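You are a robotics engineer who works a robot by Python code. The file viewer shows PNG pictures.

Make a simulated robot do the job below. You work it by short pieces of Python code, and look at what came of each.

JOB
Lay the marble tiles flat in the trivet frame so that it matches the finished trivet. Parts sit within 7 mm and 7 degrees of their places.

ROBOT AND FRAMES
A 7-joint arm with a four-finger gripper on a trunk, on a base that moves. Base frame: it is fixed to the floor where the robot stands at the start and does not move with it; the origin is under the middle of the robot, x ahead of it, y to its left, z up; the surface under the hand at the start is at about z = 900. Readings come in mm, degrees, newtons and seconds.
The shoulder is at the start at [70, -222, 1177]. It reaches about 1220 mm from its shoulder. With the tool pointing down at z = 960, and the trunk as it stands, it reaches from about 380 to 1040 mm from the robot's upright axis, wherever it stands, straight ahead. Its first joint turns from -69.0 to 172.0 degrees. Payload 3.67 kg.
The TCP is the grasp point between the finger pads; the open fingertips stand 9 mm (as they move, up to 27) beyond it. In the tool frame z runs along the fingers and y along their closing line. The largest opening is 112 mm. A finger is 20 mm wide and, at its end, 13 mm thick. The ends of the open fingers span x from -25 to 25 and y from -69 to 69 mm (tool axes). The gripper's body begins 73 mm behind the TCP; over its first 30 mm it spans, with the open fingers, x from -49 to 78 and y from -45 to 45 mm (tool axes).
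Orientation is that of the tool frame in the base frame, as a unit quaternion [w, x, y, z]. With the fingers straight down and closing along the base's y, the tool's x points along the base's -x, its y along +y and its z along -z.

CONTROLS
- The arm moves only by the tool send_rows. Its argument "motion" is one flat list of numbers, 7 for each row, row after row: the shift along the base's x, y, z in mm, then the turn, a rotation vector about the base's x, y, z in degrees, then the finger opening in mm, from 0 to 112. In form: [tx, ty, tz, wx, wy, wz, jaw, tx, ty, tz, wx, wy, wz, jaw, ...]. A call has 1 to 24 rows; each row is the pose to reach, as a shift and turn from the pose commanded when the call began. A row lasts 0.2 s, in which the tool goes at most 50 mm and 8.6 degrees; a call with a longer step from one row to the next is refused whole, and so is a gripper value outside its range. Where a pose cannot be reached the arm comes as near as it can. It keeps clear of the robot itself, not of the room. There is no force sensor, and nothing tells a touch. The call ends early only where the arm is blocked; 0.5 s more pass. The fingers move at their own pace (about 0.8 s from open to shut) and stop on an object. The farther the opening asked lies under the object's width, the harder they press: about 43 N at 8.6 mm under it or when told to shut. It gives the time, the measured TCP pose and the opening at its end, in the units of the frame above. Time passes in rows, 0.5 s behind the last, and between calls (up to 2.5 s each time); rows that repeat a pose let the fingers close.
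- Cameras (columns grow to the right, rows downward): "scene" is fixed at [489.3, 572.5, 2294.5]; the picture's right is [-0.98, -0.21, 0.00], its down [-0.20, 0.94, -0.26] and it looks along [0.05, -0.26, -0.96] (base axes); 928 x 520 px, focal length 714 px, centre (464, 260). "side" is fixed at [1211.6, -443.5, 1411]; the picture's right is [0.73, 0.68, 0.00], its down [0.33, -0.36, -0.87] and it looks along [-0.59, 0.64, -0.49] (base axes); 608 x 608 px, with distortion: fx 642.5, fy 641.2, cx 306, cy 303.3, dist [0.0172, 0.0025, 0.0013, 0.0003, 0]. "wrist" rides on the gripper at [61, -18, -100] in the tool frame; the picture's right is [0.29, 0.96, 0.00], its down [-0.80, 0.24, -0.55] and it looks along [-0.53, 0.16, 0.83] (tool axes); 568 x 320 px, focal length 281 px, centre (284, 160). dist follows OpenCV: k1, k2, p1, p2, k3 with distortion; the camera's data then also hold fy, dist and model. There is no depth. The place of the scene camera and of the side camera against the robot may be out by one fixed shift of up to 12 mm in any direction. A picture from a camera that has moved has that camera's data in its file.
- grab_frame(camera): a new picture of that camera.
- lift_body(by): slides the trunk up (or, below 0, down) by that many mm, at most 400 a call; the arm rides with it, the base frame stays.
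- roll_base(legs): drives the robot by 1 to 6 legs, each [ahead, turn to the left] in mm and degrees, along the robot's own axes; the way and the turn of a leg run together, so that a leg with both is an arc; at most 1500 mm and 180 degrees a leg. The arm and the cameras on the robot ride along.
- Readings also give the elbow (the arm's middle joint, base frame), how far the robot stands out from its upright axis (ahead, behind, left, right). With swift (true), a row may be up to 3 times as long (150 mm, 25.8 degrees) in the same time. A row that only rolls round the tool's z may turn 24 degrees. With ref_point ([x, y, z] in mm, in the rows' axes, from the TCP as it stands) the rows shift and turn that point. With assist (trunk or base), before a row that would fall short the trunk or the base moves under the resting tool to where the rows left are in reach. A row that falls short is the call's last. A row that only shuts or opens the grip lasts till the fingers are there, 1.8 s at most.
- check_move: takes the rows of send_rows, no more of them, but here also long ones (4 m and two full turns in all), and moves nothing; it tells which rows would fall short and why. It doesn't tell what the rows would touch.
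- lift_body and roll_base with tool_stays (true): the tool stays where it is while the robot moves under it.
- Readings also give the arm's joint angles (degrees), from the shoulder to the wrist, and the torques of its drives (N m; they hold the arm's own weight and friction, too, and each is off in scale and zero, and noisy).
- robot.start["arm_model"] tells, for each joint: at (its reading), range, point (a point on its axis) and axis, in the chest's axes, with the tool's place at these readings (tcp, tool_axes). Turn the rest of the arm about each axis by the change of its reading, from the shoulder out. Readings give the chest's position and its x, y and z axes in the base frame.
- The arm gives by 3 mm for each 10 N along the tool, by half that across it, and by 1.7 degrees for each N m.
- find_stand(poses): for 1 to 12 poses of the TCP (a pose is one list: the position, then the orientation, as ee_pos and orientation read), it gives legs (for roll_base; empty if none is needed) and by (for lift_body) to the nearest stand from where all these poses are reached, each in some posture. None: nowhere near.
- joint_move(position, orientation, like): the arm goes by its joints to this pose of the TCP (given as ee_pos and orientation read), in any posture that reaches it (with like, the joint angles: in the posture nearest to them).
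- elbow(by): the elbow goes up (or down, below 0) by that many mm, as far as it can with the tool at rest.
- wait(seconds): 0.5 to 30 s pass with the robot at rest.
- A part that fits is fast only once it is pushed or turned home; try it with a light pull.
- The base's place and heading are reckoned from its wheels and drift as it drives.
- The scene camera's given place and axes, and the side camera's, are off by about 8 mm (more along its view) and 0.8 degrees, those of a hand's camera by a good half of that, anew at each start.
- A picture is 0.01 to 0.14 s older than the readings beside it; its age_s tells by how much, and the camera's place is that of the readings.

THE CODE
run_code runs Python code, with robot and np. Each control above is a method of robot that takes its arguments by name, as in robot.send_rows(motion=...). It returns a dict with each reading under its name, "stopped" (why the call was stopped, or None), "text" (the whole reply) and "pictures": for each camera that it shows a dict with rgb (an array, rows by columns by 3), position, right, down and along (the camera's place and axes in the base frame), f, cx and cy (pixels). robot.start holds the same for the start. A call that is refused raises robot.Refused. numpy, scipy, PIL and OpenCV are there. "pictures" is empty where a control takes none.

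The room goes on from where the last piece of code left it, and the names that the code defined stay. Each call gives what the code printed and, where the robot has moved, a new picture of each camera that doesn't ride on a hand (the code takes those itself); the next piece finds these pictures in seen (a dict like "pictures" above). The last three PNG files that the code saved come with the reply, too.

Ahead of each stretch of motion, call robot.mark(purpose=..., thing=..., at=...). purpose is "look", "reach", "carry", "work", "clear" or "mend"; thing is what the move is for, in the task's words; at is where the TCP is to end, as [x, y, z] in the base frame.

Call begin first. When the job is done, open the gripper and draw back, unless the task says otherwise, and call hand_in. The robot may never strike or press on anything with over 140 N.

Request:
begin()

```text
The code runs in /workdir/runs/start0.
t: 0.0
ee_pos: [635.9, 5.1, 1141.0]
orientation: [0.0, 0.0, 1.0, 0.001]
gripper_width: 111.8
joint angles: [158.3, -3.0, 24.3, 109.6, -8.1, -49.7, 29.0]
joint torques: [32.91, 7.5, -2.71, -12.7, 0.59, 0.24, 0.38]
elbow: [293.0, -180.1, 1649.4]
trunk travel left (down, up): [-625.0, 215.0]
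robot x, y, heading: [-0.8, 2.3, -0.1]
stands out: [704.0, 280.0, 300.0, 300.0]
chest position: [0.1, -0.6, 1177.4]
chest axes: [[1.0, 0.0, -0.0001], [0.0, 1.0, 0.0002], [0.0001, -0.0002, 1.0]]
at 0 s; pictures: scene, side
```

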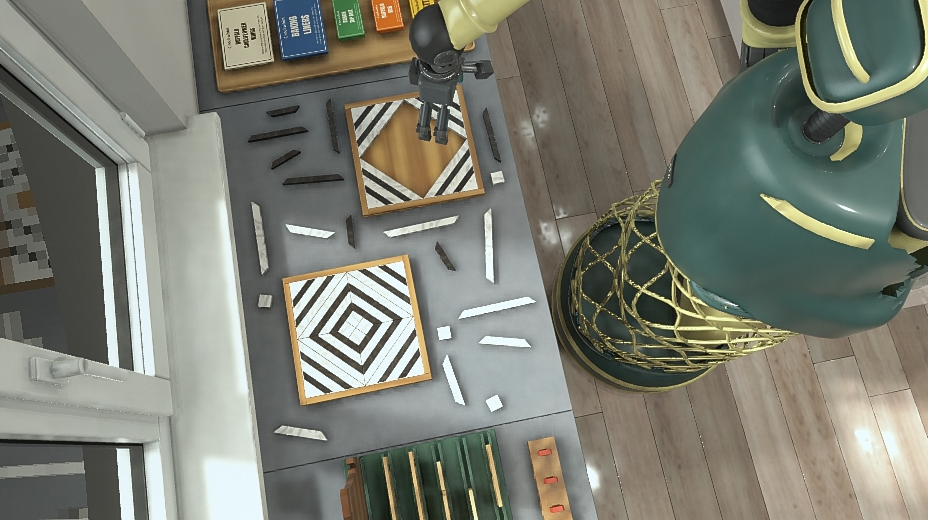

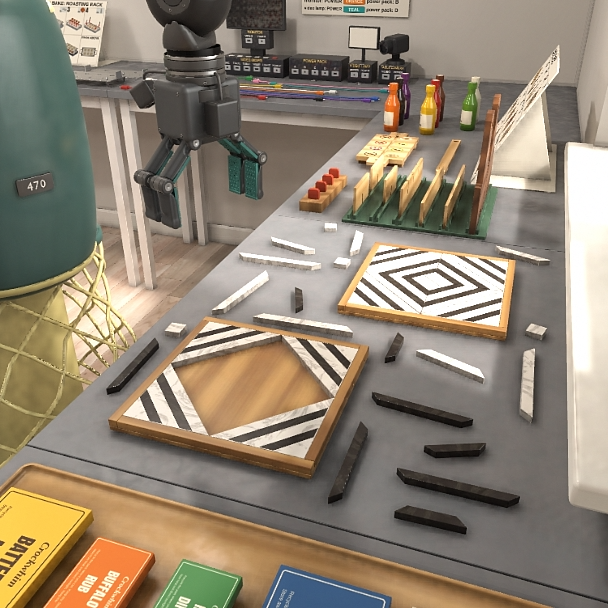

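```python
import cv2, json
from PIL import Image
print(robot.start.keys())
for k,v in robot.start.items():
    if k not in('pictures',): print(k, v)
P0=robot.start['pictures']
for k,v in P0.items():
    print(k,{a:b for a,b in v.items() if a!='rgb'})
def save(n,im): Image.fromarray(np.ascontiguousarray(im)).save(n)
sc=P0['scene']['rgb']; sd=P0['side']['rgb']
save('a.png',cv2.resize(sc[70:460,220:570],None,fx=3.4,fy=3.4,interpolation=cv2.INTER_CUBIC))
save('b.png',cv2.resize(sd[200:560,80:580],None,fx=2.8,fy=2.8,interpolation=cv2.INTER_CUBIC))
w=robot.grab_frame(camera='wrist')
print(w.keys())
W0=w['pictures']['wrist']
print({a:b for a,b in W0.items() if a!='rgb'})
save('c.png',cv2.resize(W0['rgb'],None,fx=2.5,fy=2.5,interpolation=cv2.INTER_CUBIC))
```

```text
dict_keys(['stopped', 'text', 't', 'ee_pos', 'orientation', 'gripper_width', 'joint angles', 'joint torques', 'elbow', 'trunk travel left (down, up)', 'robot x, y, heading', 'stands out', 'chest position', 'chest axes', 'pictures', 'arm_model'])
stopped None
text t: 0.0
ee_pos: [635.9, 5.1, 1141.0]
orientation: [0.0, 0.0, 1.0, 0.001]
gripper_width: 111.8
joint angles: [158.3, -3.0, 24.3, 109.6, -8.1, -49.7, 29.0]
joint torques: [32.91, 7.5, -2.71, -12.7, 0.59, 0.24, 0.38]
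elbow: [293.0, -180.1, 1649.4]
trunk travel left (down, up): [-625.0, 215.0]
robot x, y, heading: [-0.8, 2.3, -0.1]
stands out: [704.0, 280.0, 300.0, 300.0]
chest position: [0.1, -0.6, 1177.4]
chest axes: [[1.0, 0.0, -0.0001], [0.0, 1.0, 0.0002], [0.0001, -0.0002, 1.0]]
t 0.0
ee_pos [635.9, 5.1, 1141.0]
orientation [0.0, 0.0, 1.0, 0.001]
gripper_width 111.8
joint angles [158.3, -3.0, 24.3, 109.6, -8.1, -49.7, 29.0]
joint torques [32.91, 7.5, -2.71, -12.7, 0.59, 0.24, 0.38]
elbow [293.0, -180.1, 1649.4]
trunk travel left (down, up) [-625.0, 215.0]
robot x, y, heading [-0.8, 2.3, -0.1]
stands out [704.0, 280.0, 300.0, 300.0]
chest position [0.1, -0.6, 1177.4]
chest axes [[1.0, 0.0, -0.0001], [0.0, 1.0, 0.0002], [0.0001, -0.0002, 1.0]]
arm_model {'at': [158.33, -3.05, 24.3, 109.57, -8.06, -49.67, 28.96], 'range': [[-66.0, 170.0], [-23.0, 147.0], [-147.0, 147.0], [2.0, 144.0], [-164.0, 164.0], [-115.0, 115.0], [-172.0, 172.0]], 'point': [[69.8, -136.0, 0.1], [69.8, -221.3, 0.1], [127.3, -213.0, 144.9], [292.2, -178.5, 469.7], [417.6, -114.9, 397.9], [635.3, 5.6, 186.7], [635.3, 5.6, 131.7]], 'axis': [[0.0, -1.0, 0.0002], [0.9294, -0.0001, -0.3691], [0.3686, 0.0533, 0.9281], [-0.4004, 0.9101, 0.1068], [0.667, 0.3693, -0.6471], [0.4845, -0.8748, 0.0001], [0.0002, 0.0, -1.0]], 'slides': [False, False, False, False, False, False, False], 'tcp': [635.4, 5.6, -34.8], 'tool_axes': [[-1.0, -0.0003, -0.0002], [-0.0003, 1.0, 0.0], [0.0002, 0.0, -1.0]]}
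scene {'position': array([ 489.3,  572.5, 2294.5]), 'right': array([-0.9782, -0.2076,  0.    ]), 'down': array([-0.2002,  0.9433, -0.2647]), 'along': array([ 0.0549, -0.2589, -0.9643]), 'f': 714.3, 'cx': 464.0, 'cy': 260.0, 'age_s': 0.104}
wrist {'position': array([ 574.4,  -13.6, 1241.9]), 'right': array([-2.889e-01,  9.573e-01, -6.000e-04]), 'down': array([0.7976, 0.241 , 0.553 ]), 'along': array([ 0.5296,  0.1594, -0.8332]), 'f': 281.1, 'cx': 284.0, 'cy': 160.0, 'age_s': 0.028}
side {'position': array([1211.6, -443.5, 1411. ]), 'right': array([0.7348, 0.6783, 0.    ]), 'down': array([ 0.3302, -0.3576, -0.8735]), 'along': array([-0.5925,  0.6418, -0.4867]), 'f': 642.5, 'cx': 306.0, 'cy': 303.3, 'fy': 641.2, 'dist': array([0.0172, 0.0025, 0.0013, 0.0003, 0.    ]), 'model': 'radial', 'age_s': 0.07}
dict_keys(['stopped', 'text', 'taken', 'pictures'])
{'position': array([ 574.4,  -13.6, 1241.9]), 'right': array([-2.889e-01,  9.573e-01, -6.000e-04]), 'down': array([0.7976, 0.241 , 0.553 ]), 'along': array([ 0.5296,  0.1594, -0.8332]), 'f': 281.1, 'cx': 284.0, 'cy': 160.0, 'age_s': 0.028}
at 0 s; pictures: a.png, b.png, c.png
```

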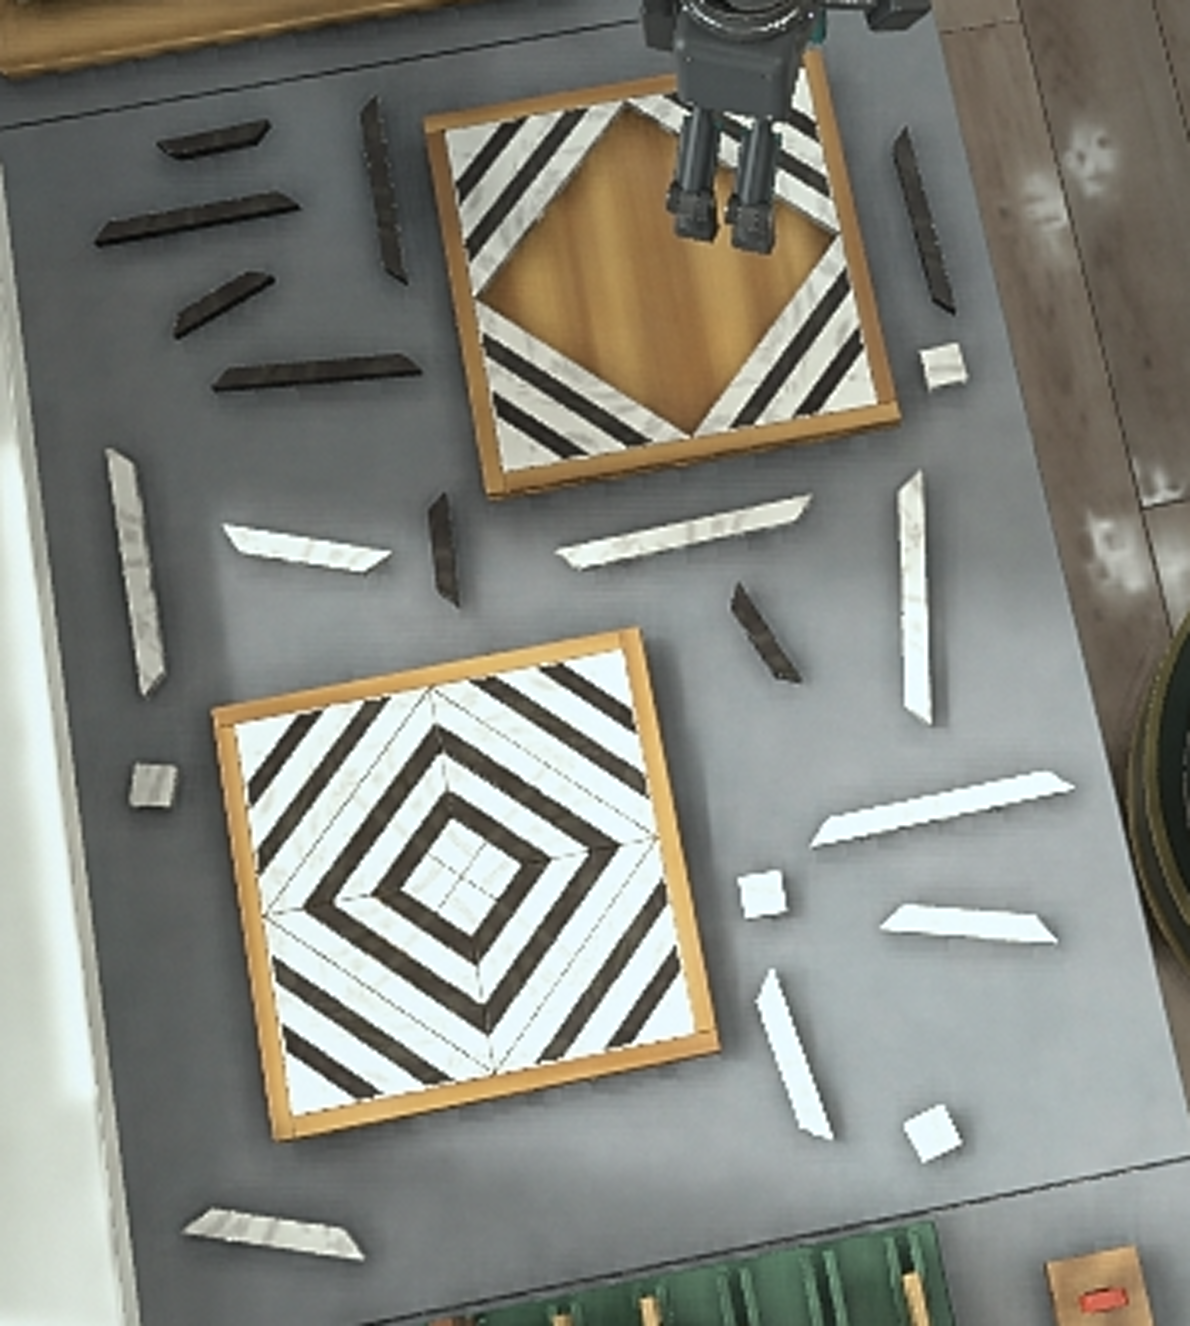

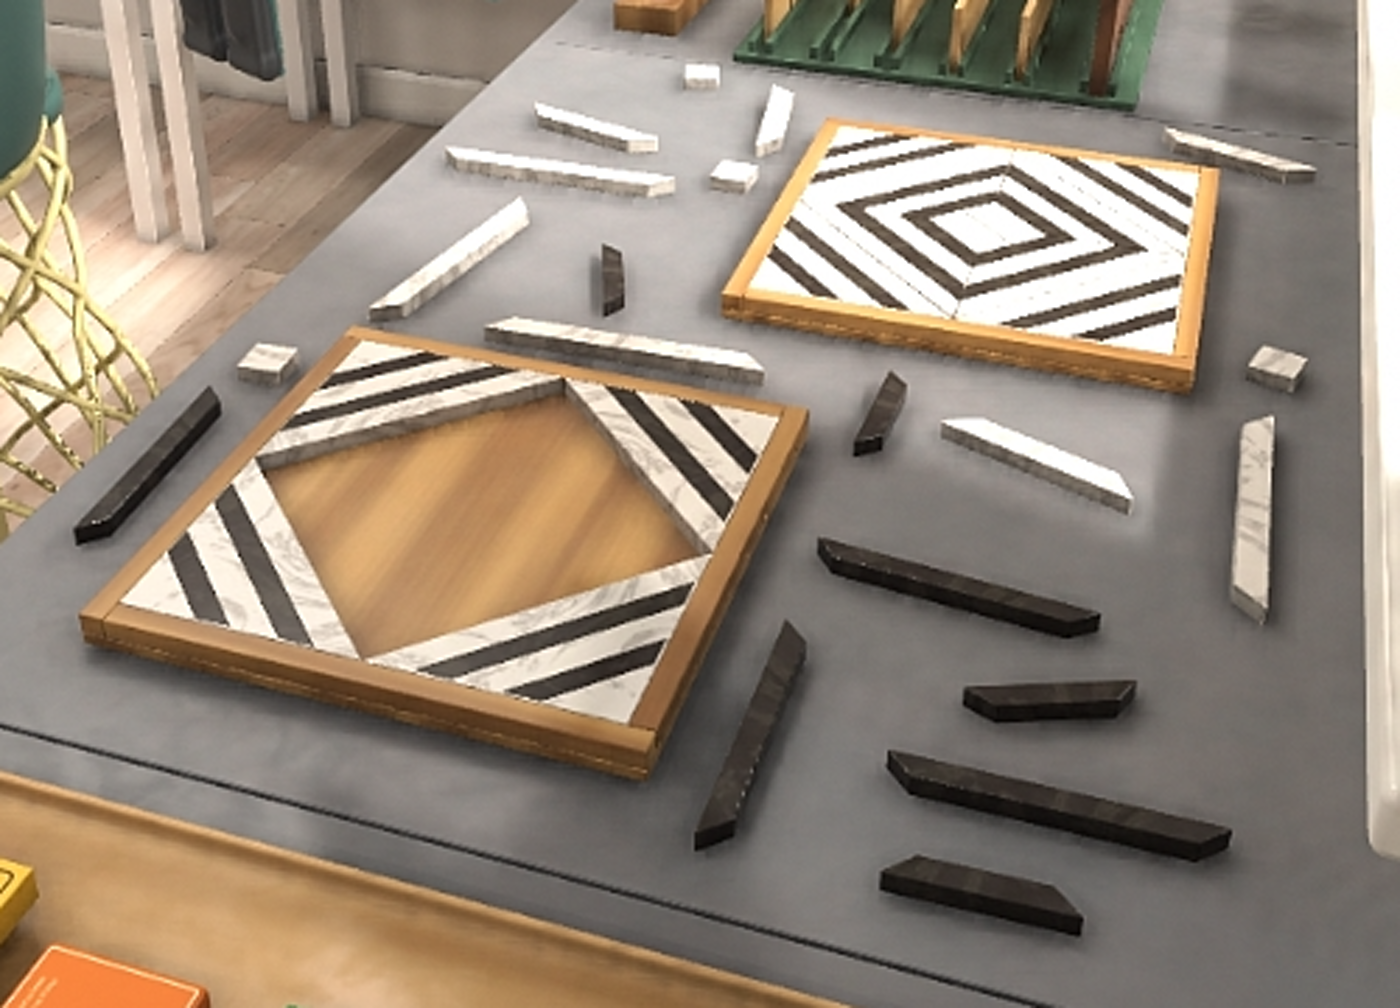

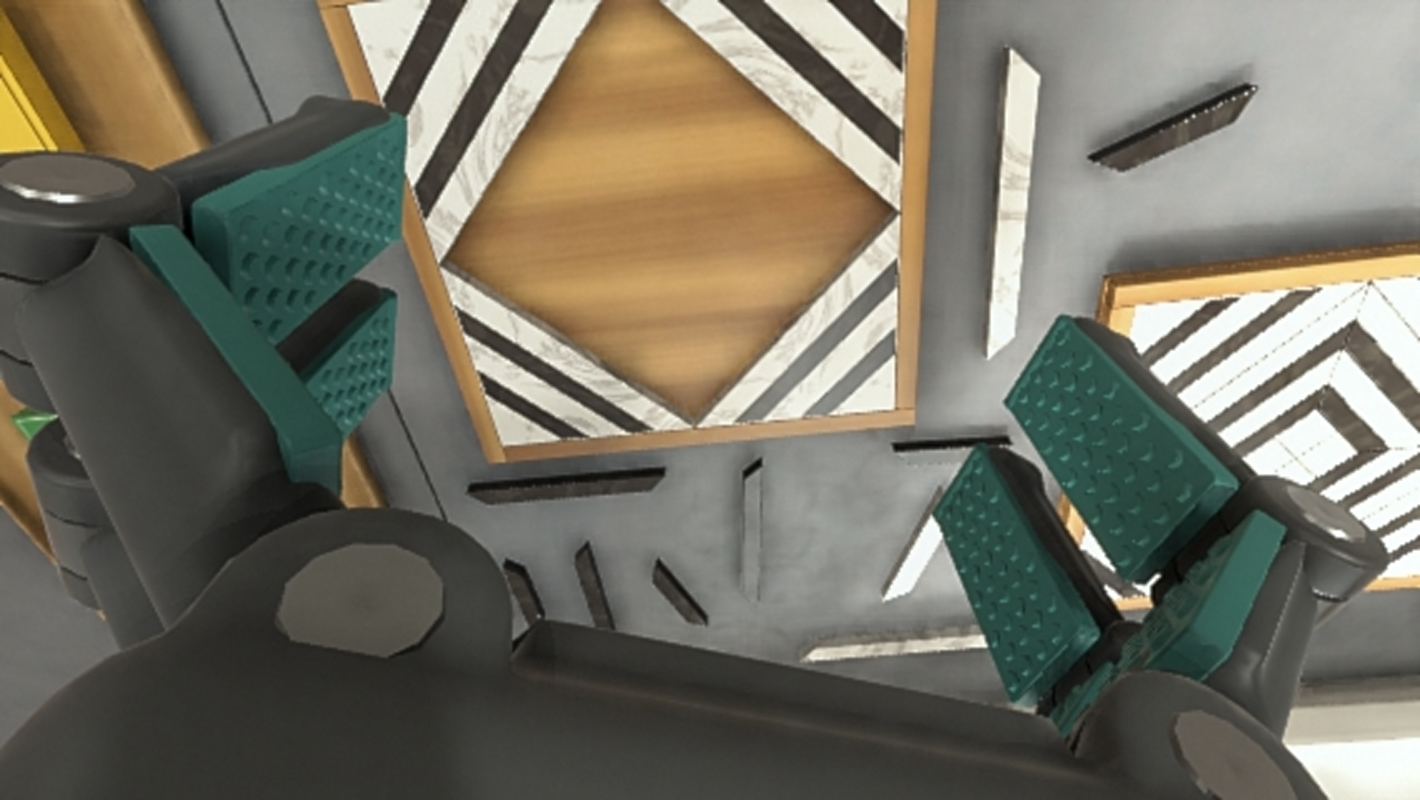

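```python
from scipy.spatial.transform import Rotation as Rot
def camR(c):
    R=np.array([c['right'],c['down'],c['along']],float)
    u,s,vt=np.linalg.svd(R); return u@vt
def proj(c,X):
    X=np.asarray(X,float); sh=X.shape[:-1]; X=X.reshape(-1,3)
    p=(X-np.array(c['position']))@camR(c).T
    x=p[:,0]/p[:,2]; y=p[:,1]/p[:,2]
    if 'dist' in c:
        k1,k2,p1,p2,k3=c['dist']; r2=x*x+y*y
        s=1+k1*r2+k2*r2**2+k3*r2**3
        x,y=x*s+2*p1*x*y+p2*(r2+2*x*x), y*s+p1*(r2+2*y*y)+2*p2*x*y
    return np.stack([c['f']*x+c['cx'],c.get('fy',c['f'])*y+c['cy']],-1).reshape(sh+(2,))
def ray(c,uv):
    uv=np.asarray(uv,float).reshape(-1,2)
    x=(uv[:,0]-c['cx'])/c['f']; y=(uv[:,1]-c['cy'])/c.get('fy',c['f'])
    if 'dist' in c:
        q=cv2.undistortPoints(np.stack([x,y],-1)[:,None,:],np.eye(3),np.array(c['dist']))[:,0]
        x,y=q[:,0],q[:,1]
    return np.stack([x,y,np.ones_like(x)],-1)@camR(c)
def back(c,uv,z):
    d=ray(c,uv); o=np.array(c['position'])
    return o+d*((z-o[2])/d[:,2])[:,None]
def ortho(c,z,x0,x1,y0,y1,s=2.0,grid=0):
    # picture: up = +x, left = +y
    xs=x1-(np.arange(int((x1-x0)*s))+.5)/s; ys=y1-(np.arange(int((y1-y0)*s))+.5)/s
    X,Y=np.meshgrid(xs,ys,indexing='ij')
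    uv=proj(c,np.stack([X,Y,np.full_like(X,z)],-1)).astype(np.float32)
    im=cv2.remap(c['rgb'],uv[...,0]-.5,uv[...,1]-.5,cv2.INTER_CUBIC)
    if grid:
        for x in range(int(np.ceil(x0/grid)*grid),int(x1),grid):
            r=int((x1-x)*s); cv2.line(im,(0,r),(12,r),(255,0,0),1); cv2.putText(im,str(x),(14,r+4),0,.4,(255,0,0),1)
            for y in range(int(np.ceil(y0/grid)*grid),int(y1),grid):
                cc=int((y1-y)*s); cv2.drawMarker(im,(cc,r),(255,0,0),cv2.MARKER_CROSS,5,1)
        for y in range(int(np.ceil(y0/grid)*grid),int(y1),grid):
            cc=int((y1-y)*s); cv2.putText(im,str(y),(cc-12,12),0,.4,(255,0,0),1)
    return im
save('a.png',ortho(P0['scene'],910,400,1020,-150,680,1.8,50))
save('b.png',ortho(P0['side'],910,400,1020,-150,680,1.8,50))
save('c.png',ortho(W0,910,400,1020,-150,680,1.8,50))
```

```text
at 0 s; pictures: a.png, b.png, c.png
```

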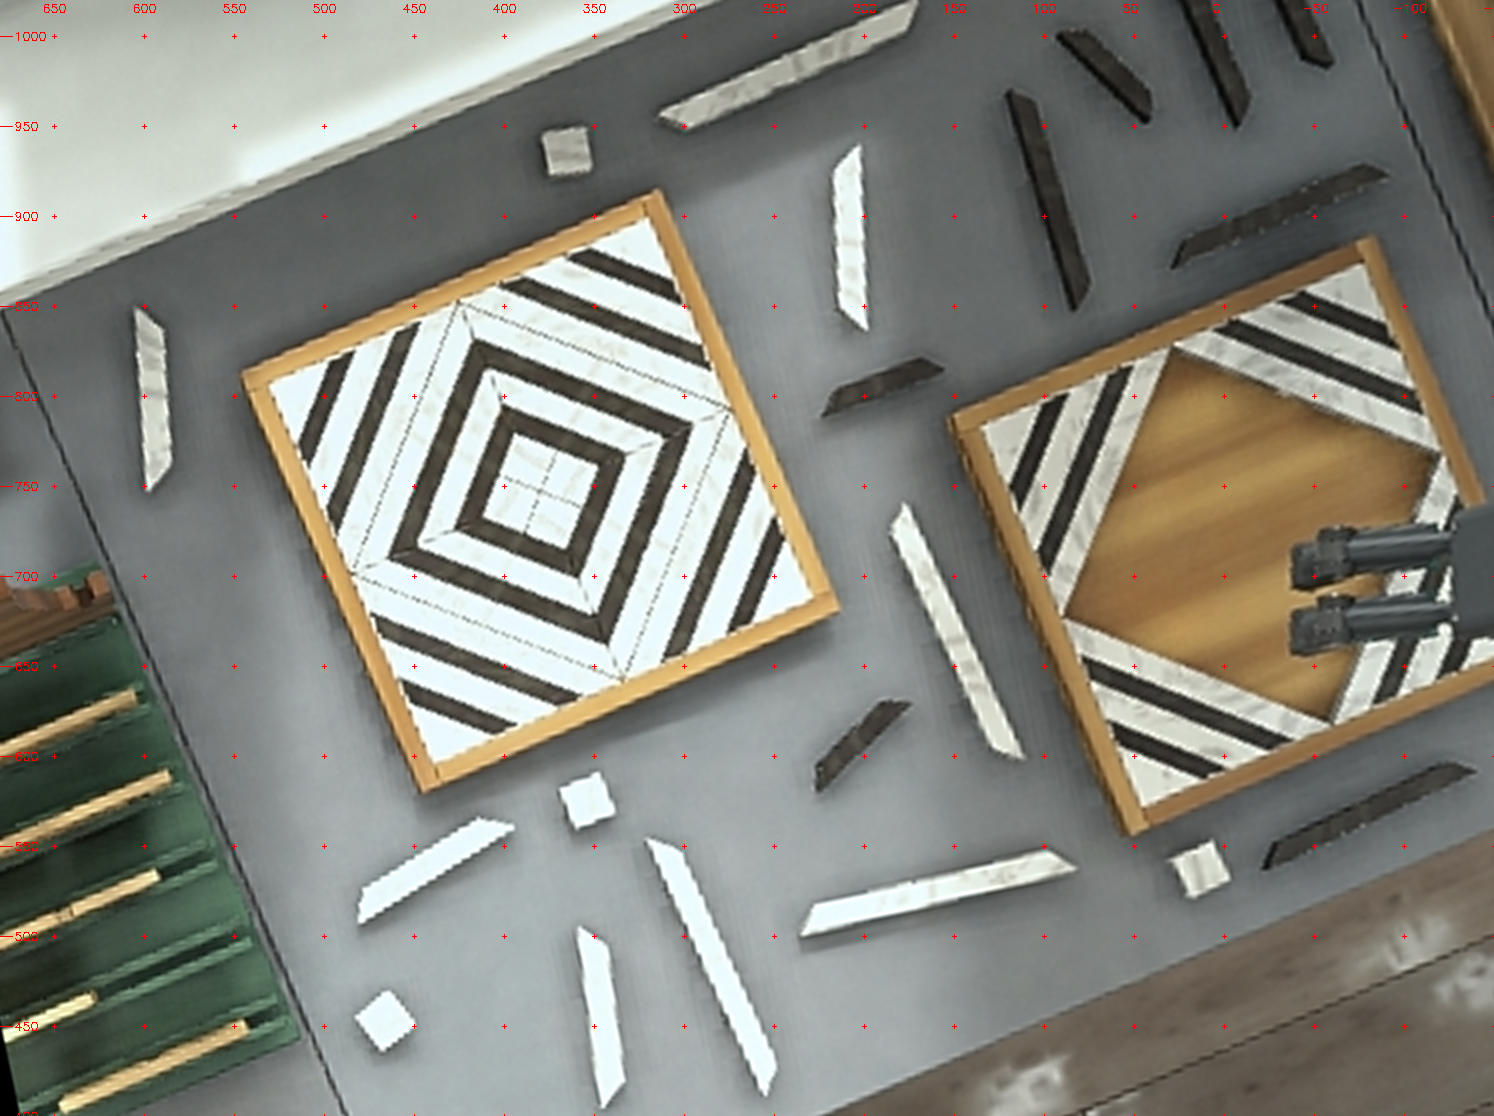

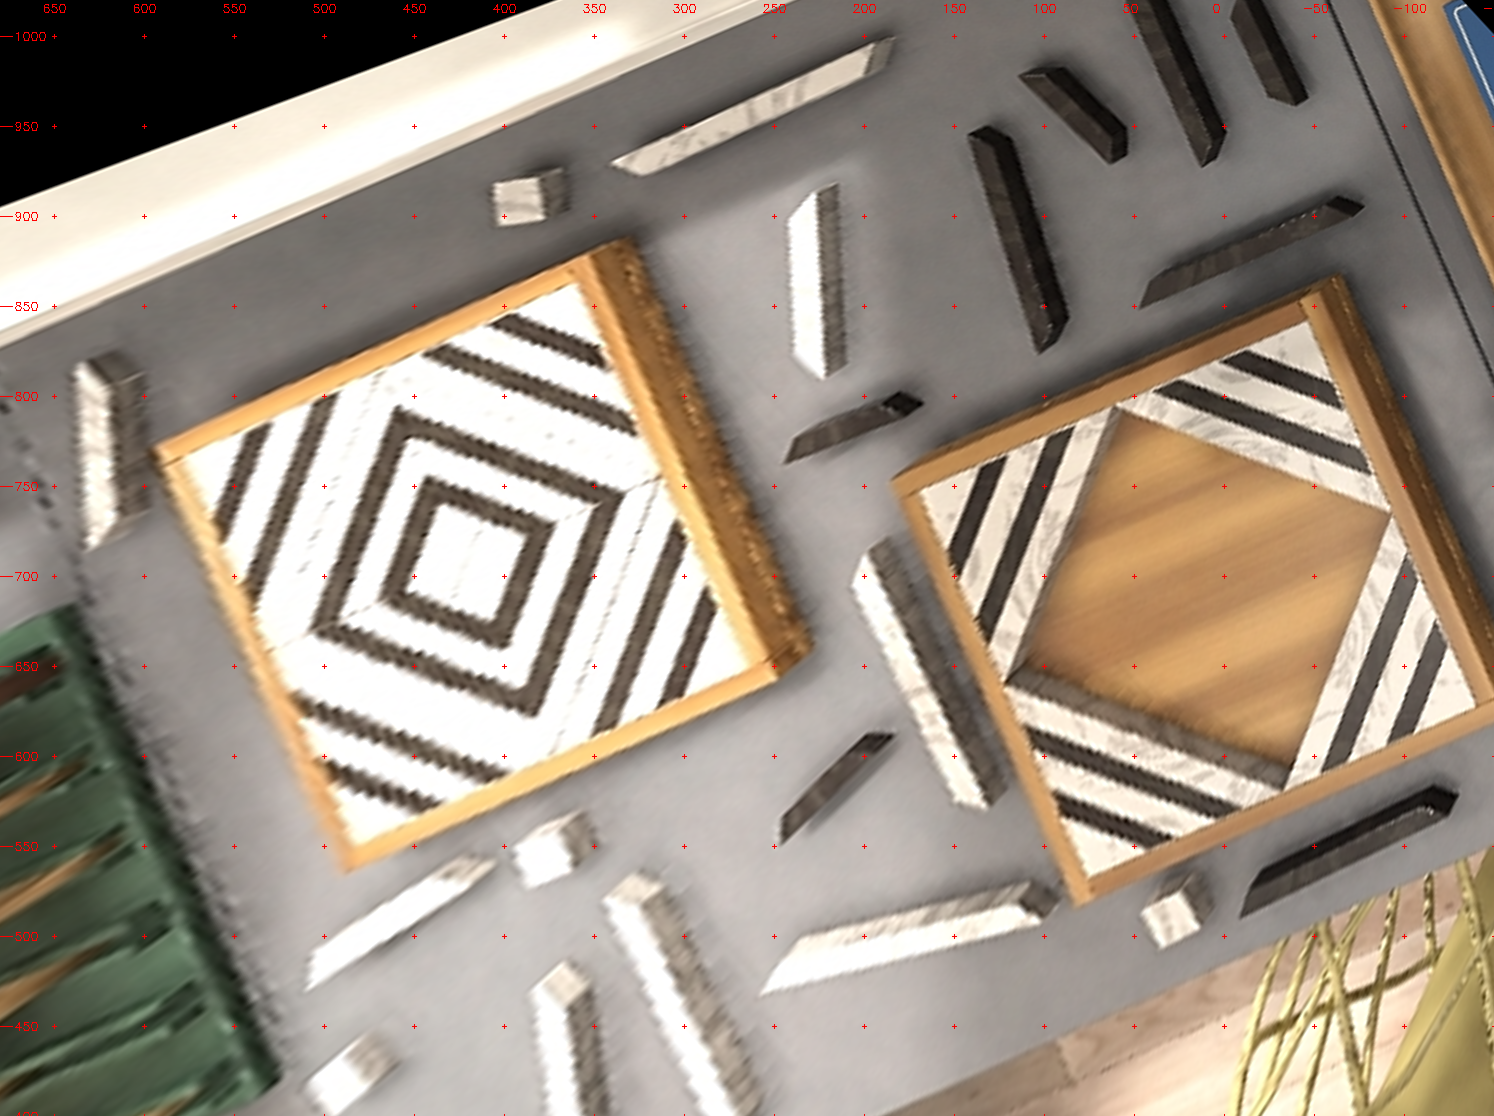

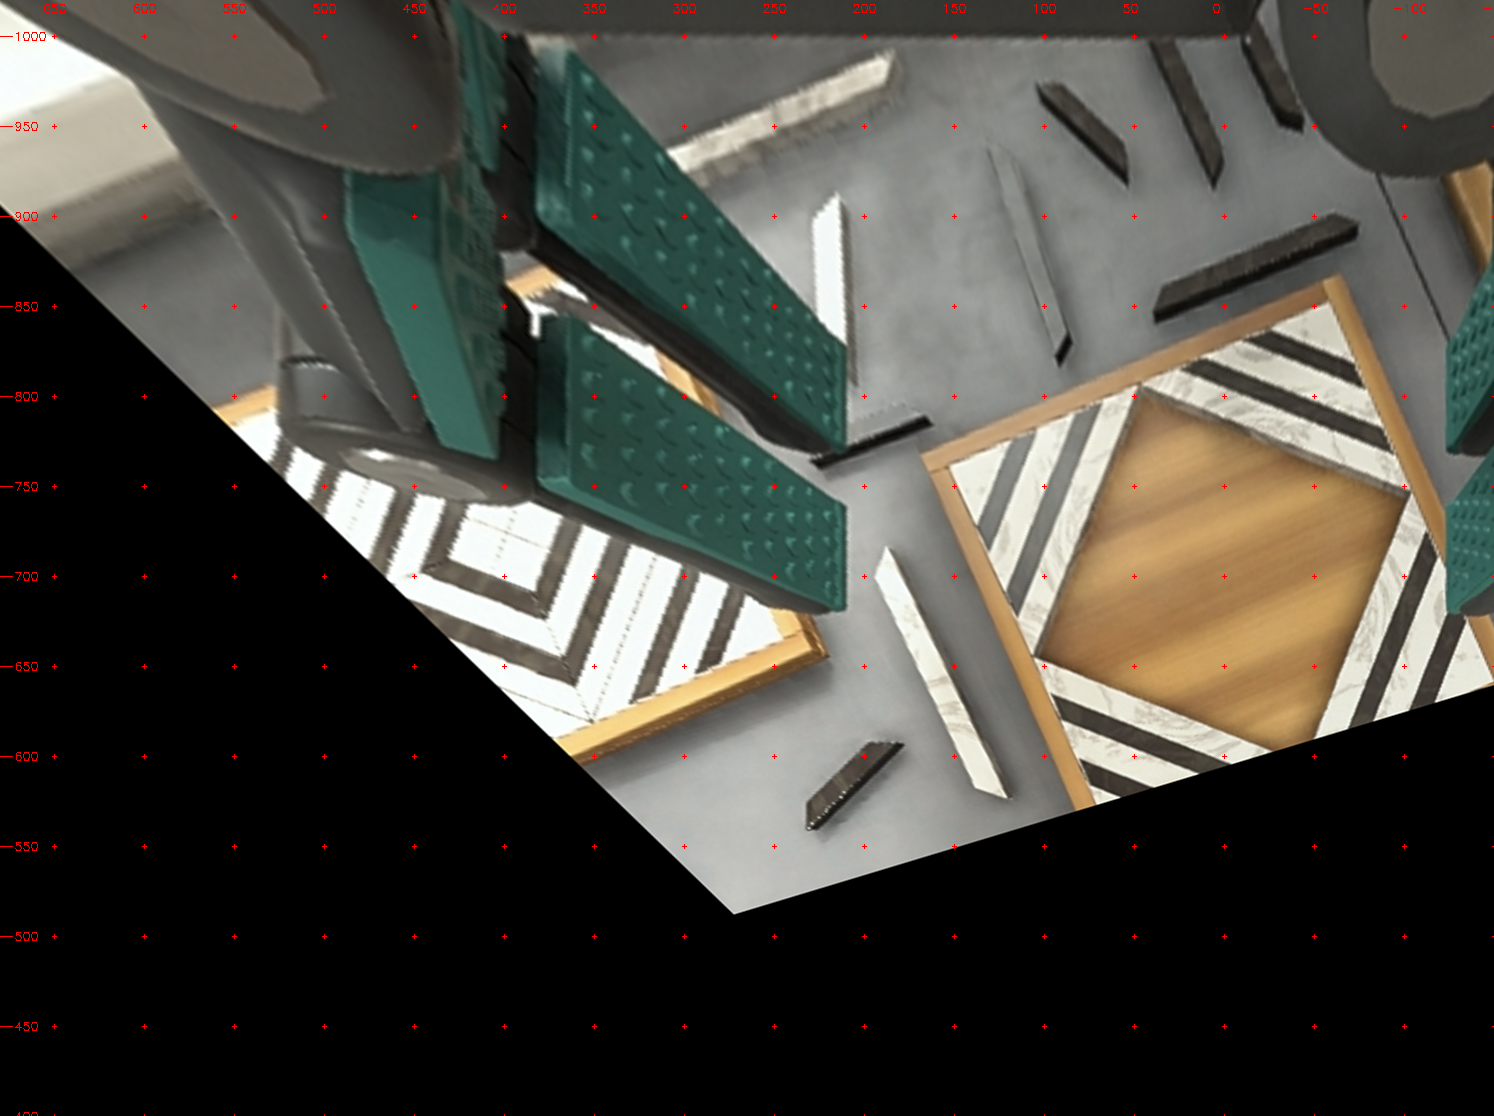

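```python
def crop(im,u0,u1,v0,v1,s,step=10,interp=cv2.INTER_CUBIC):
    o=cv2.resize(im[v0:v1,u0:u1],None,fx=s,fy=s,interpolation=interp)
    if step:
        for u in range(int(np.ceil(u0/step)*step),u1,step):
            cv2.line(o,(int((u-u0)*s),0),(int((u-u0)*s),8),(255,0,0),1); cv2.putText(o,str(u),(int((u-u0)*s)-10,20),0,.35,(255,0,0),1)
        for v in range(int(np.ceil(v0/step)*step),v1,step):
            cv2.line(o,(0,int((v-v0)*s)),(8,int((v-v0)*s)),(255,0,0),1); cv2.putText(o,str(v),(10,int((v-v0)*s)+4),0,.35,(255,0,0),1)
    return o
save('a.png',crop(W0['rgb'],330,568,0,220,6))
save('b.png',crop(W0['rgb'],120,380,0,200,6))
save('c.png',crop(sd,320,550,320,545,6))
import time
```

```text
at 0 s; pictures: a.png, b.png, c.png
```

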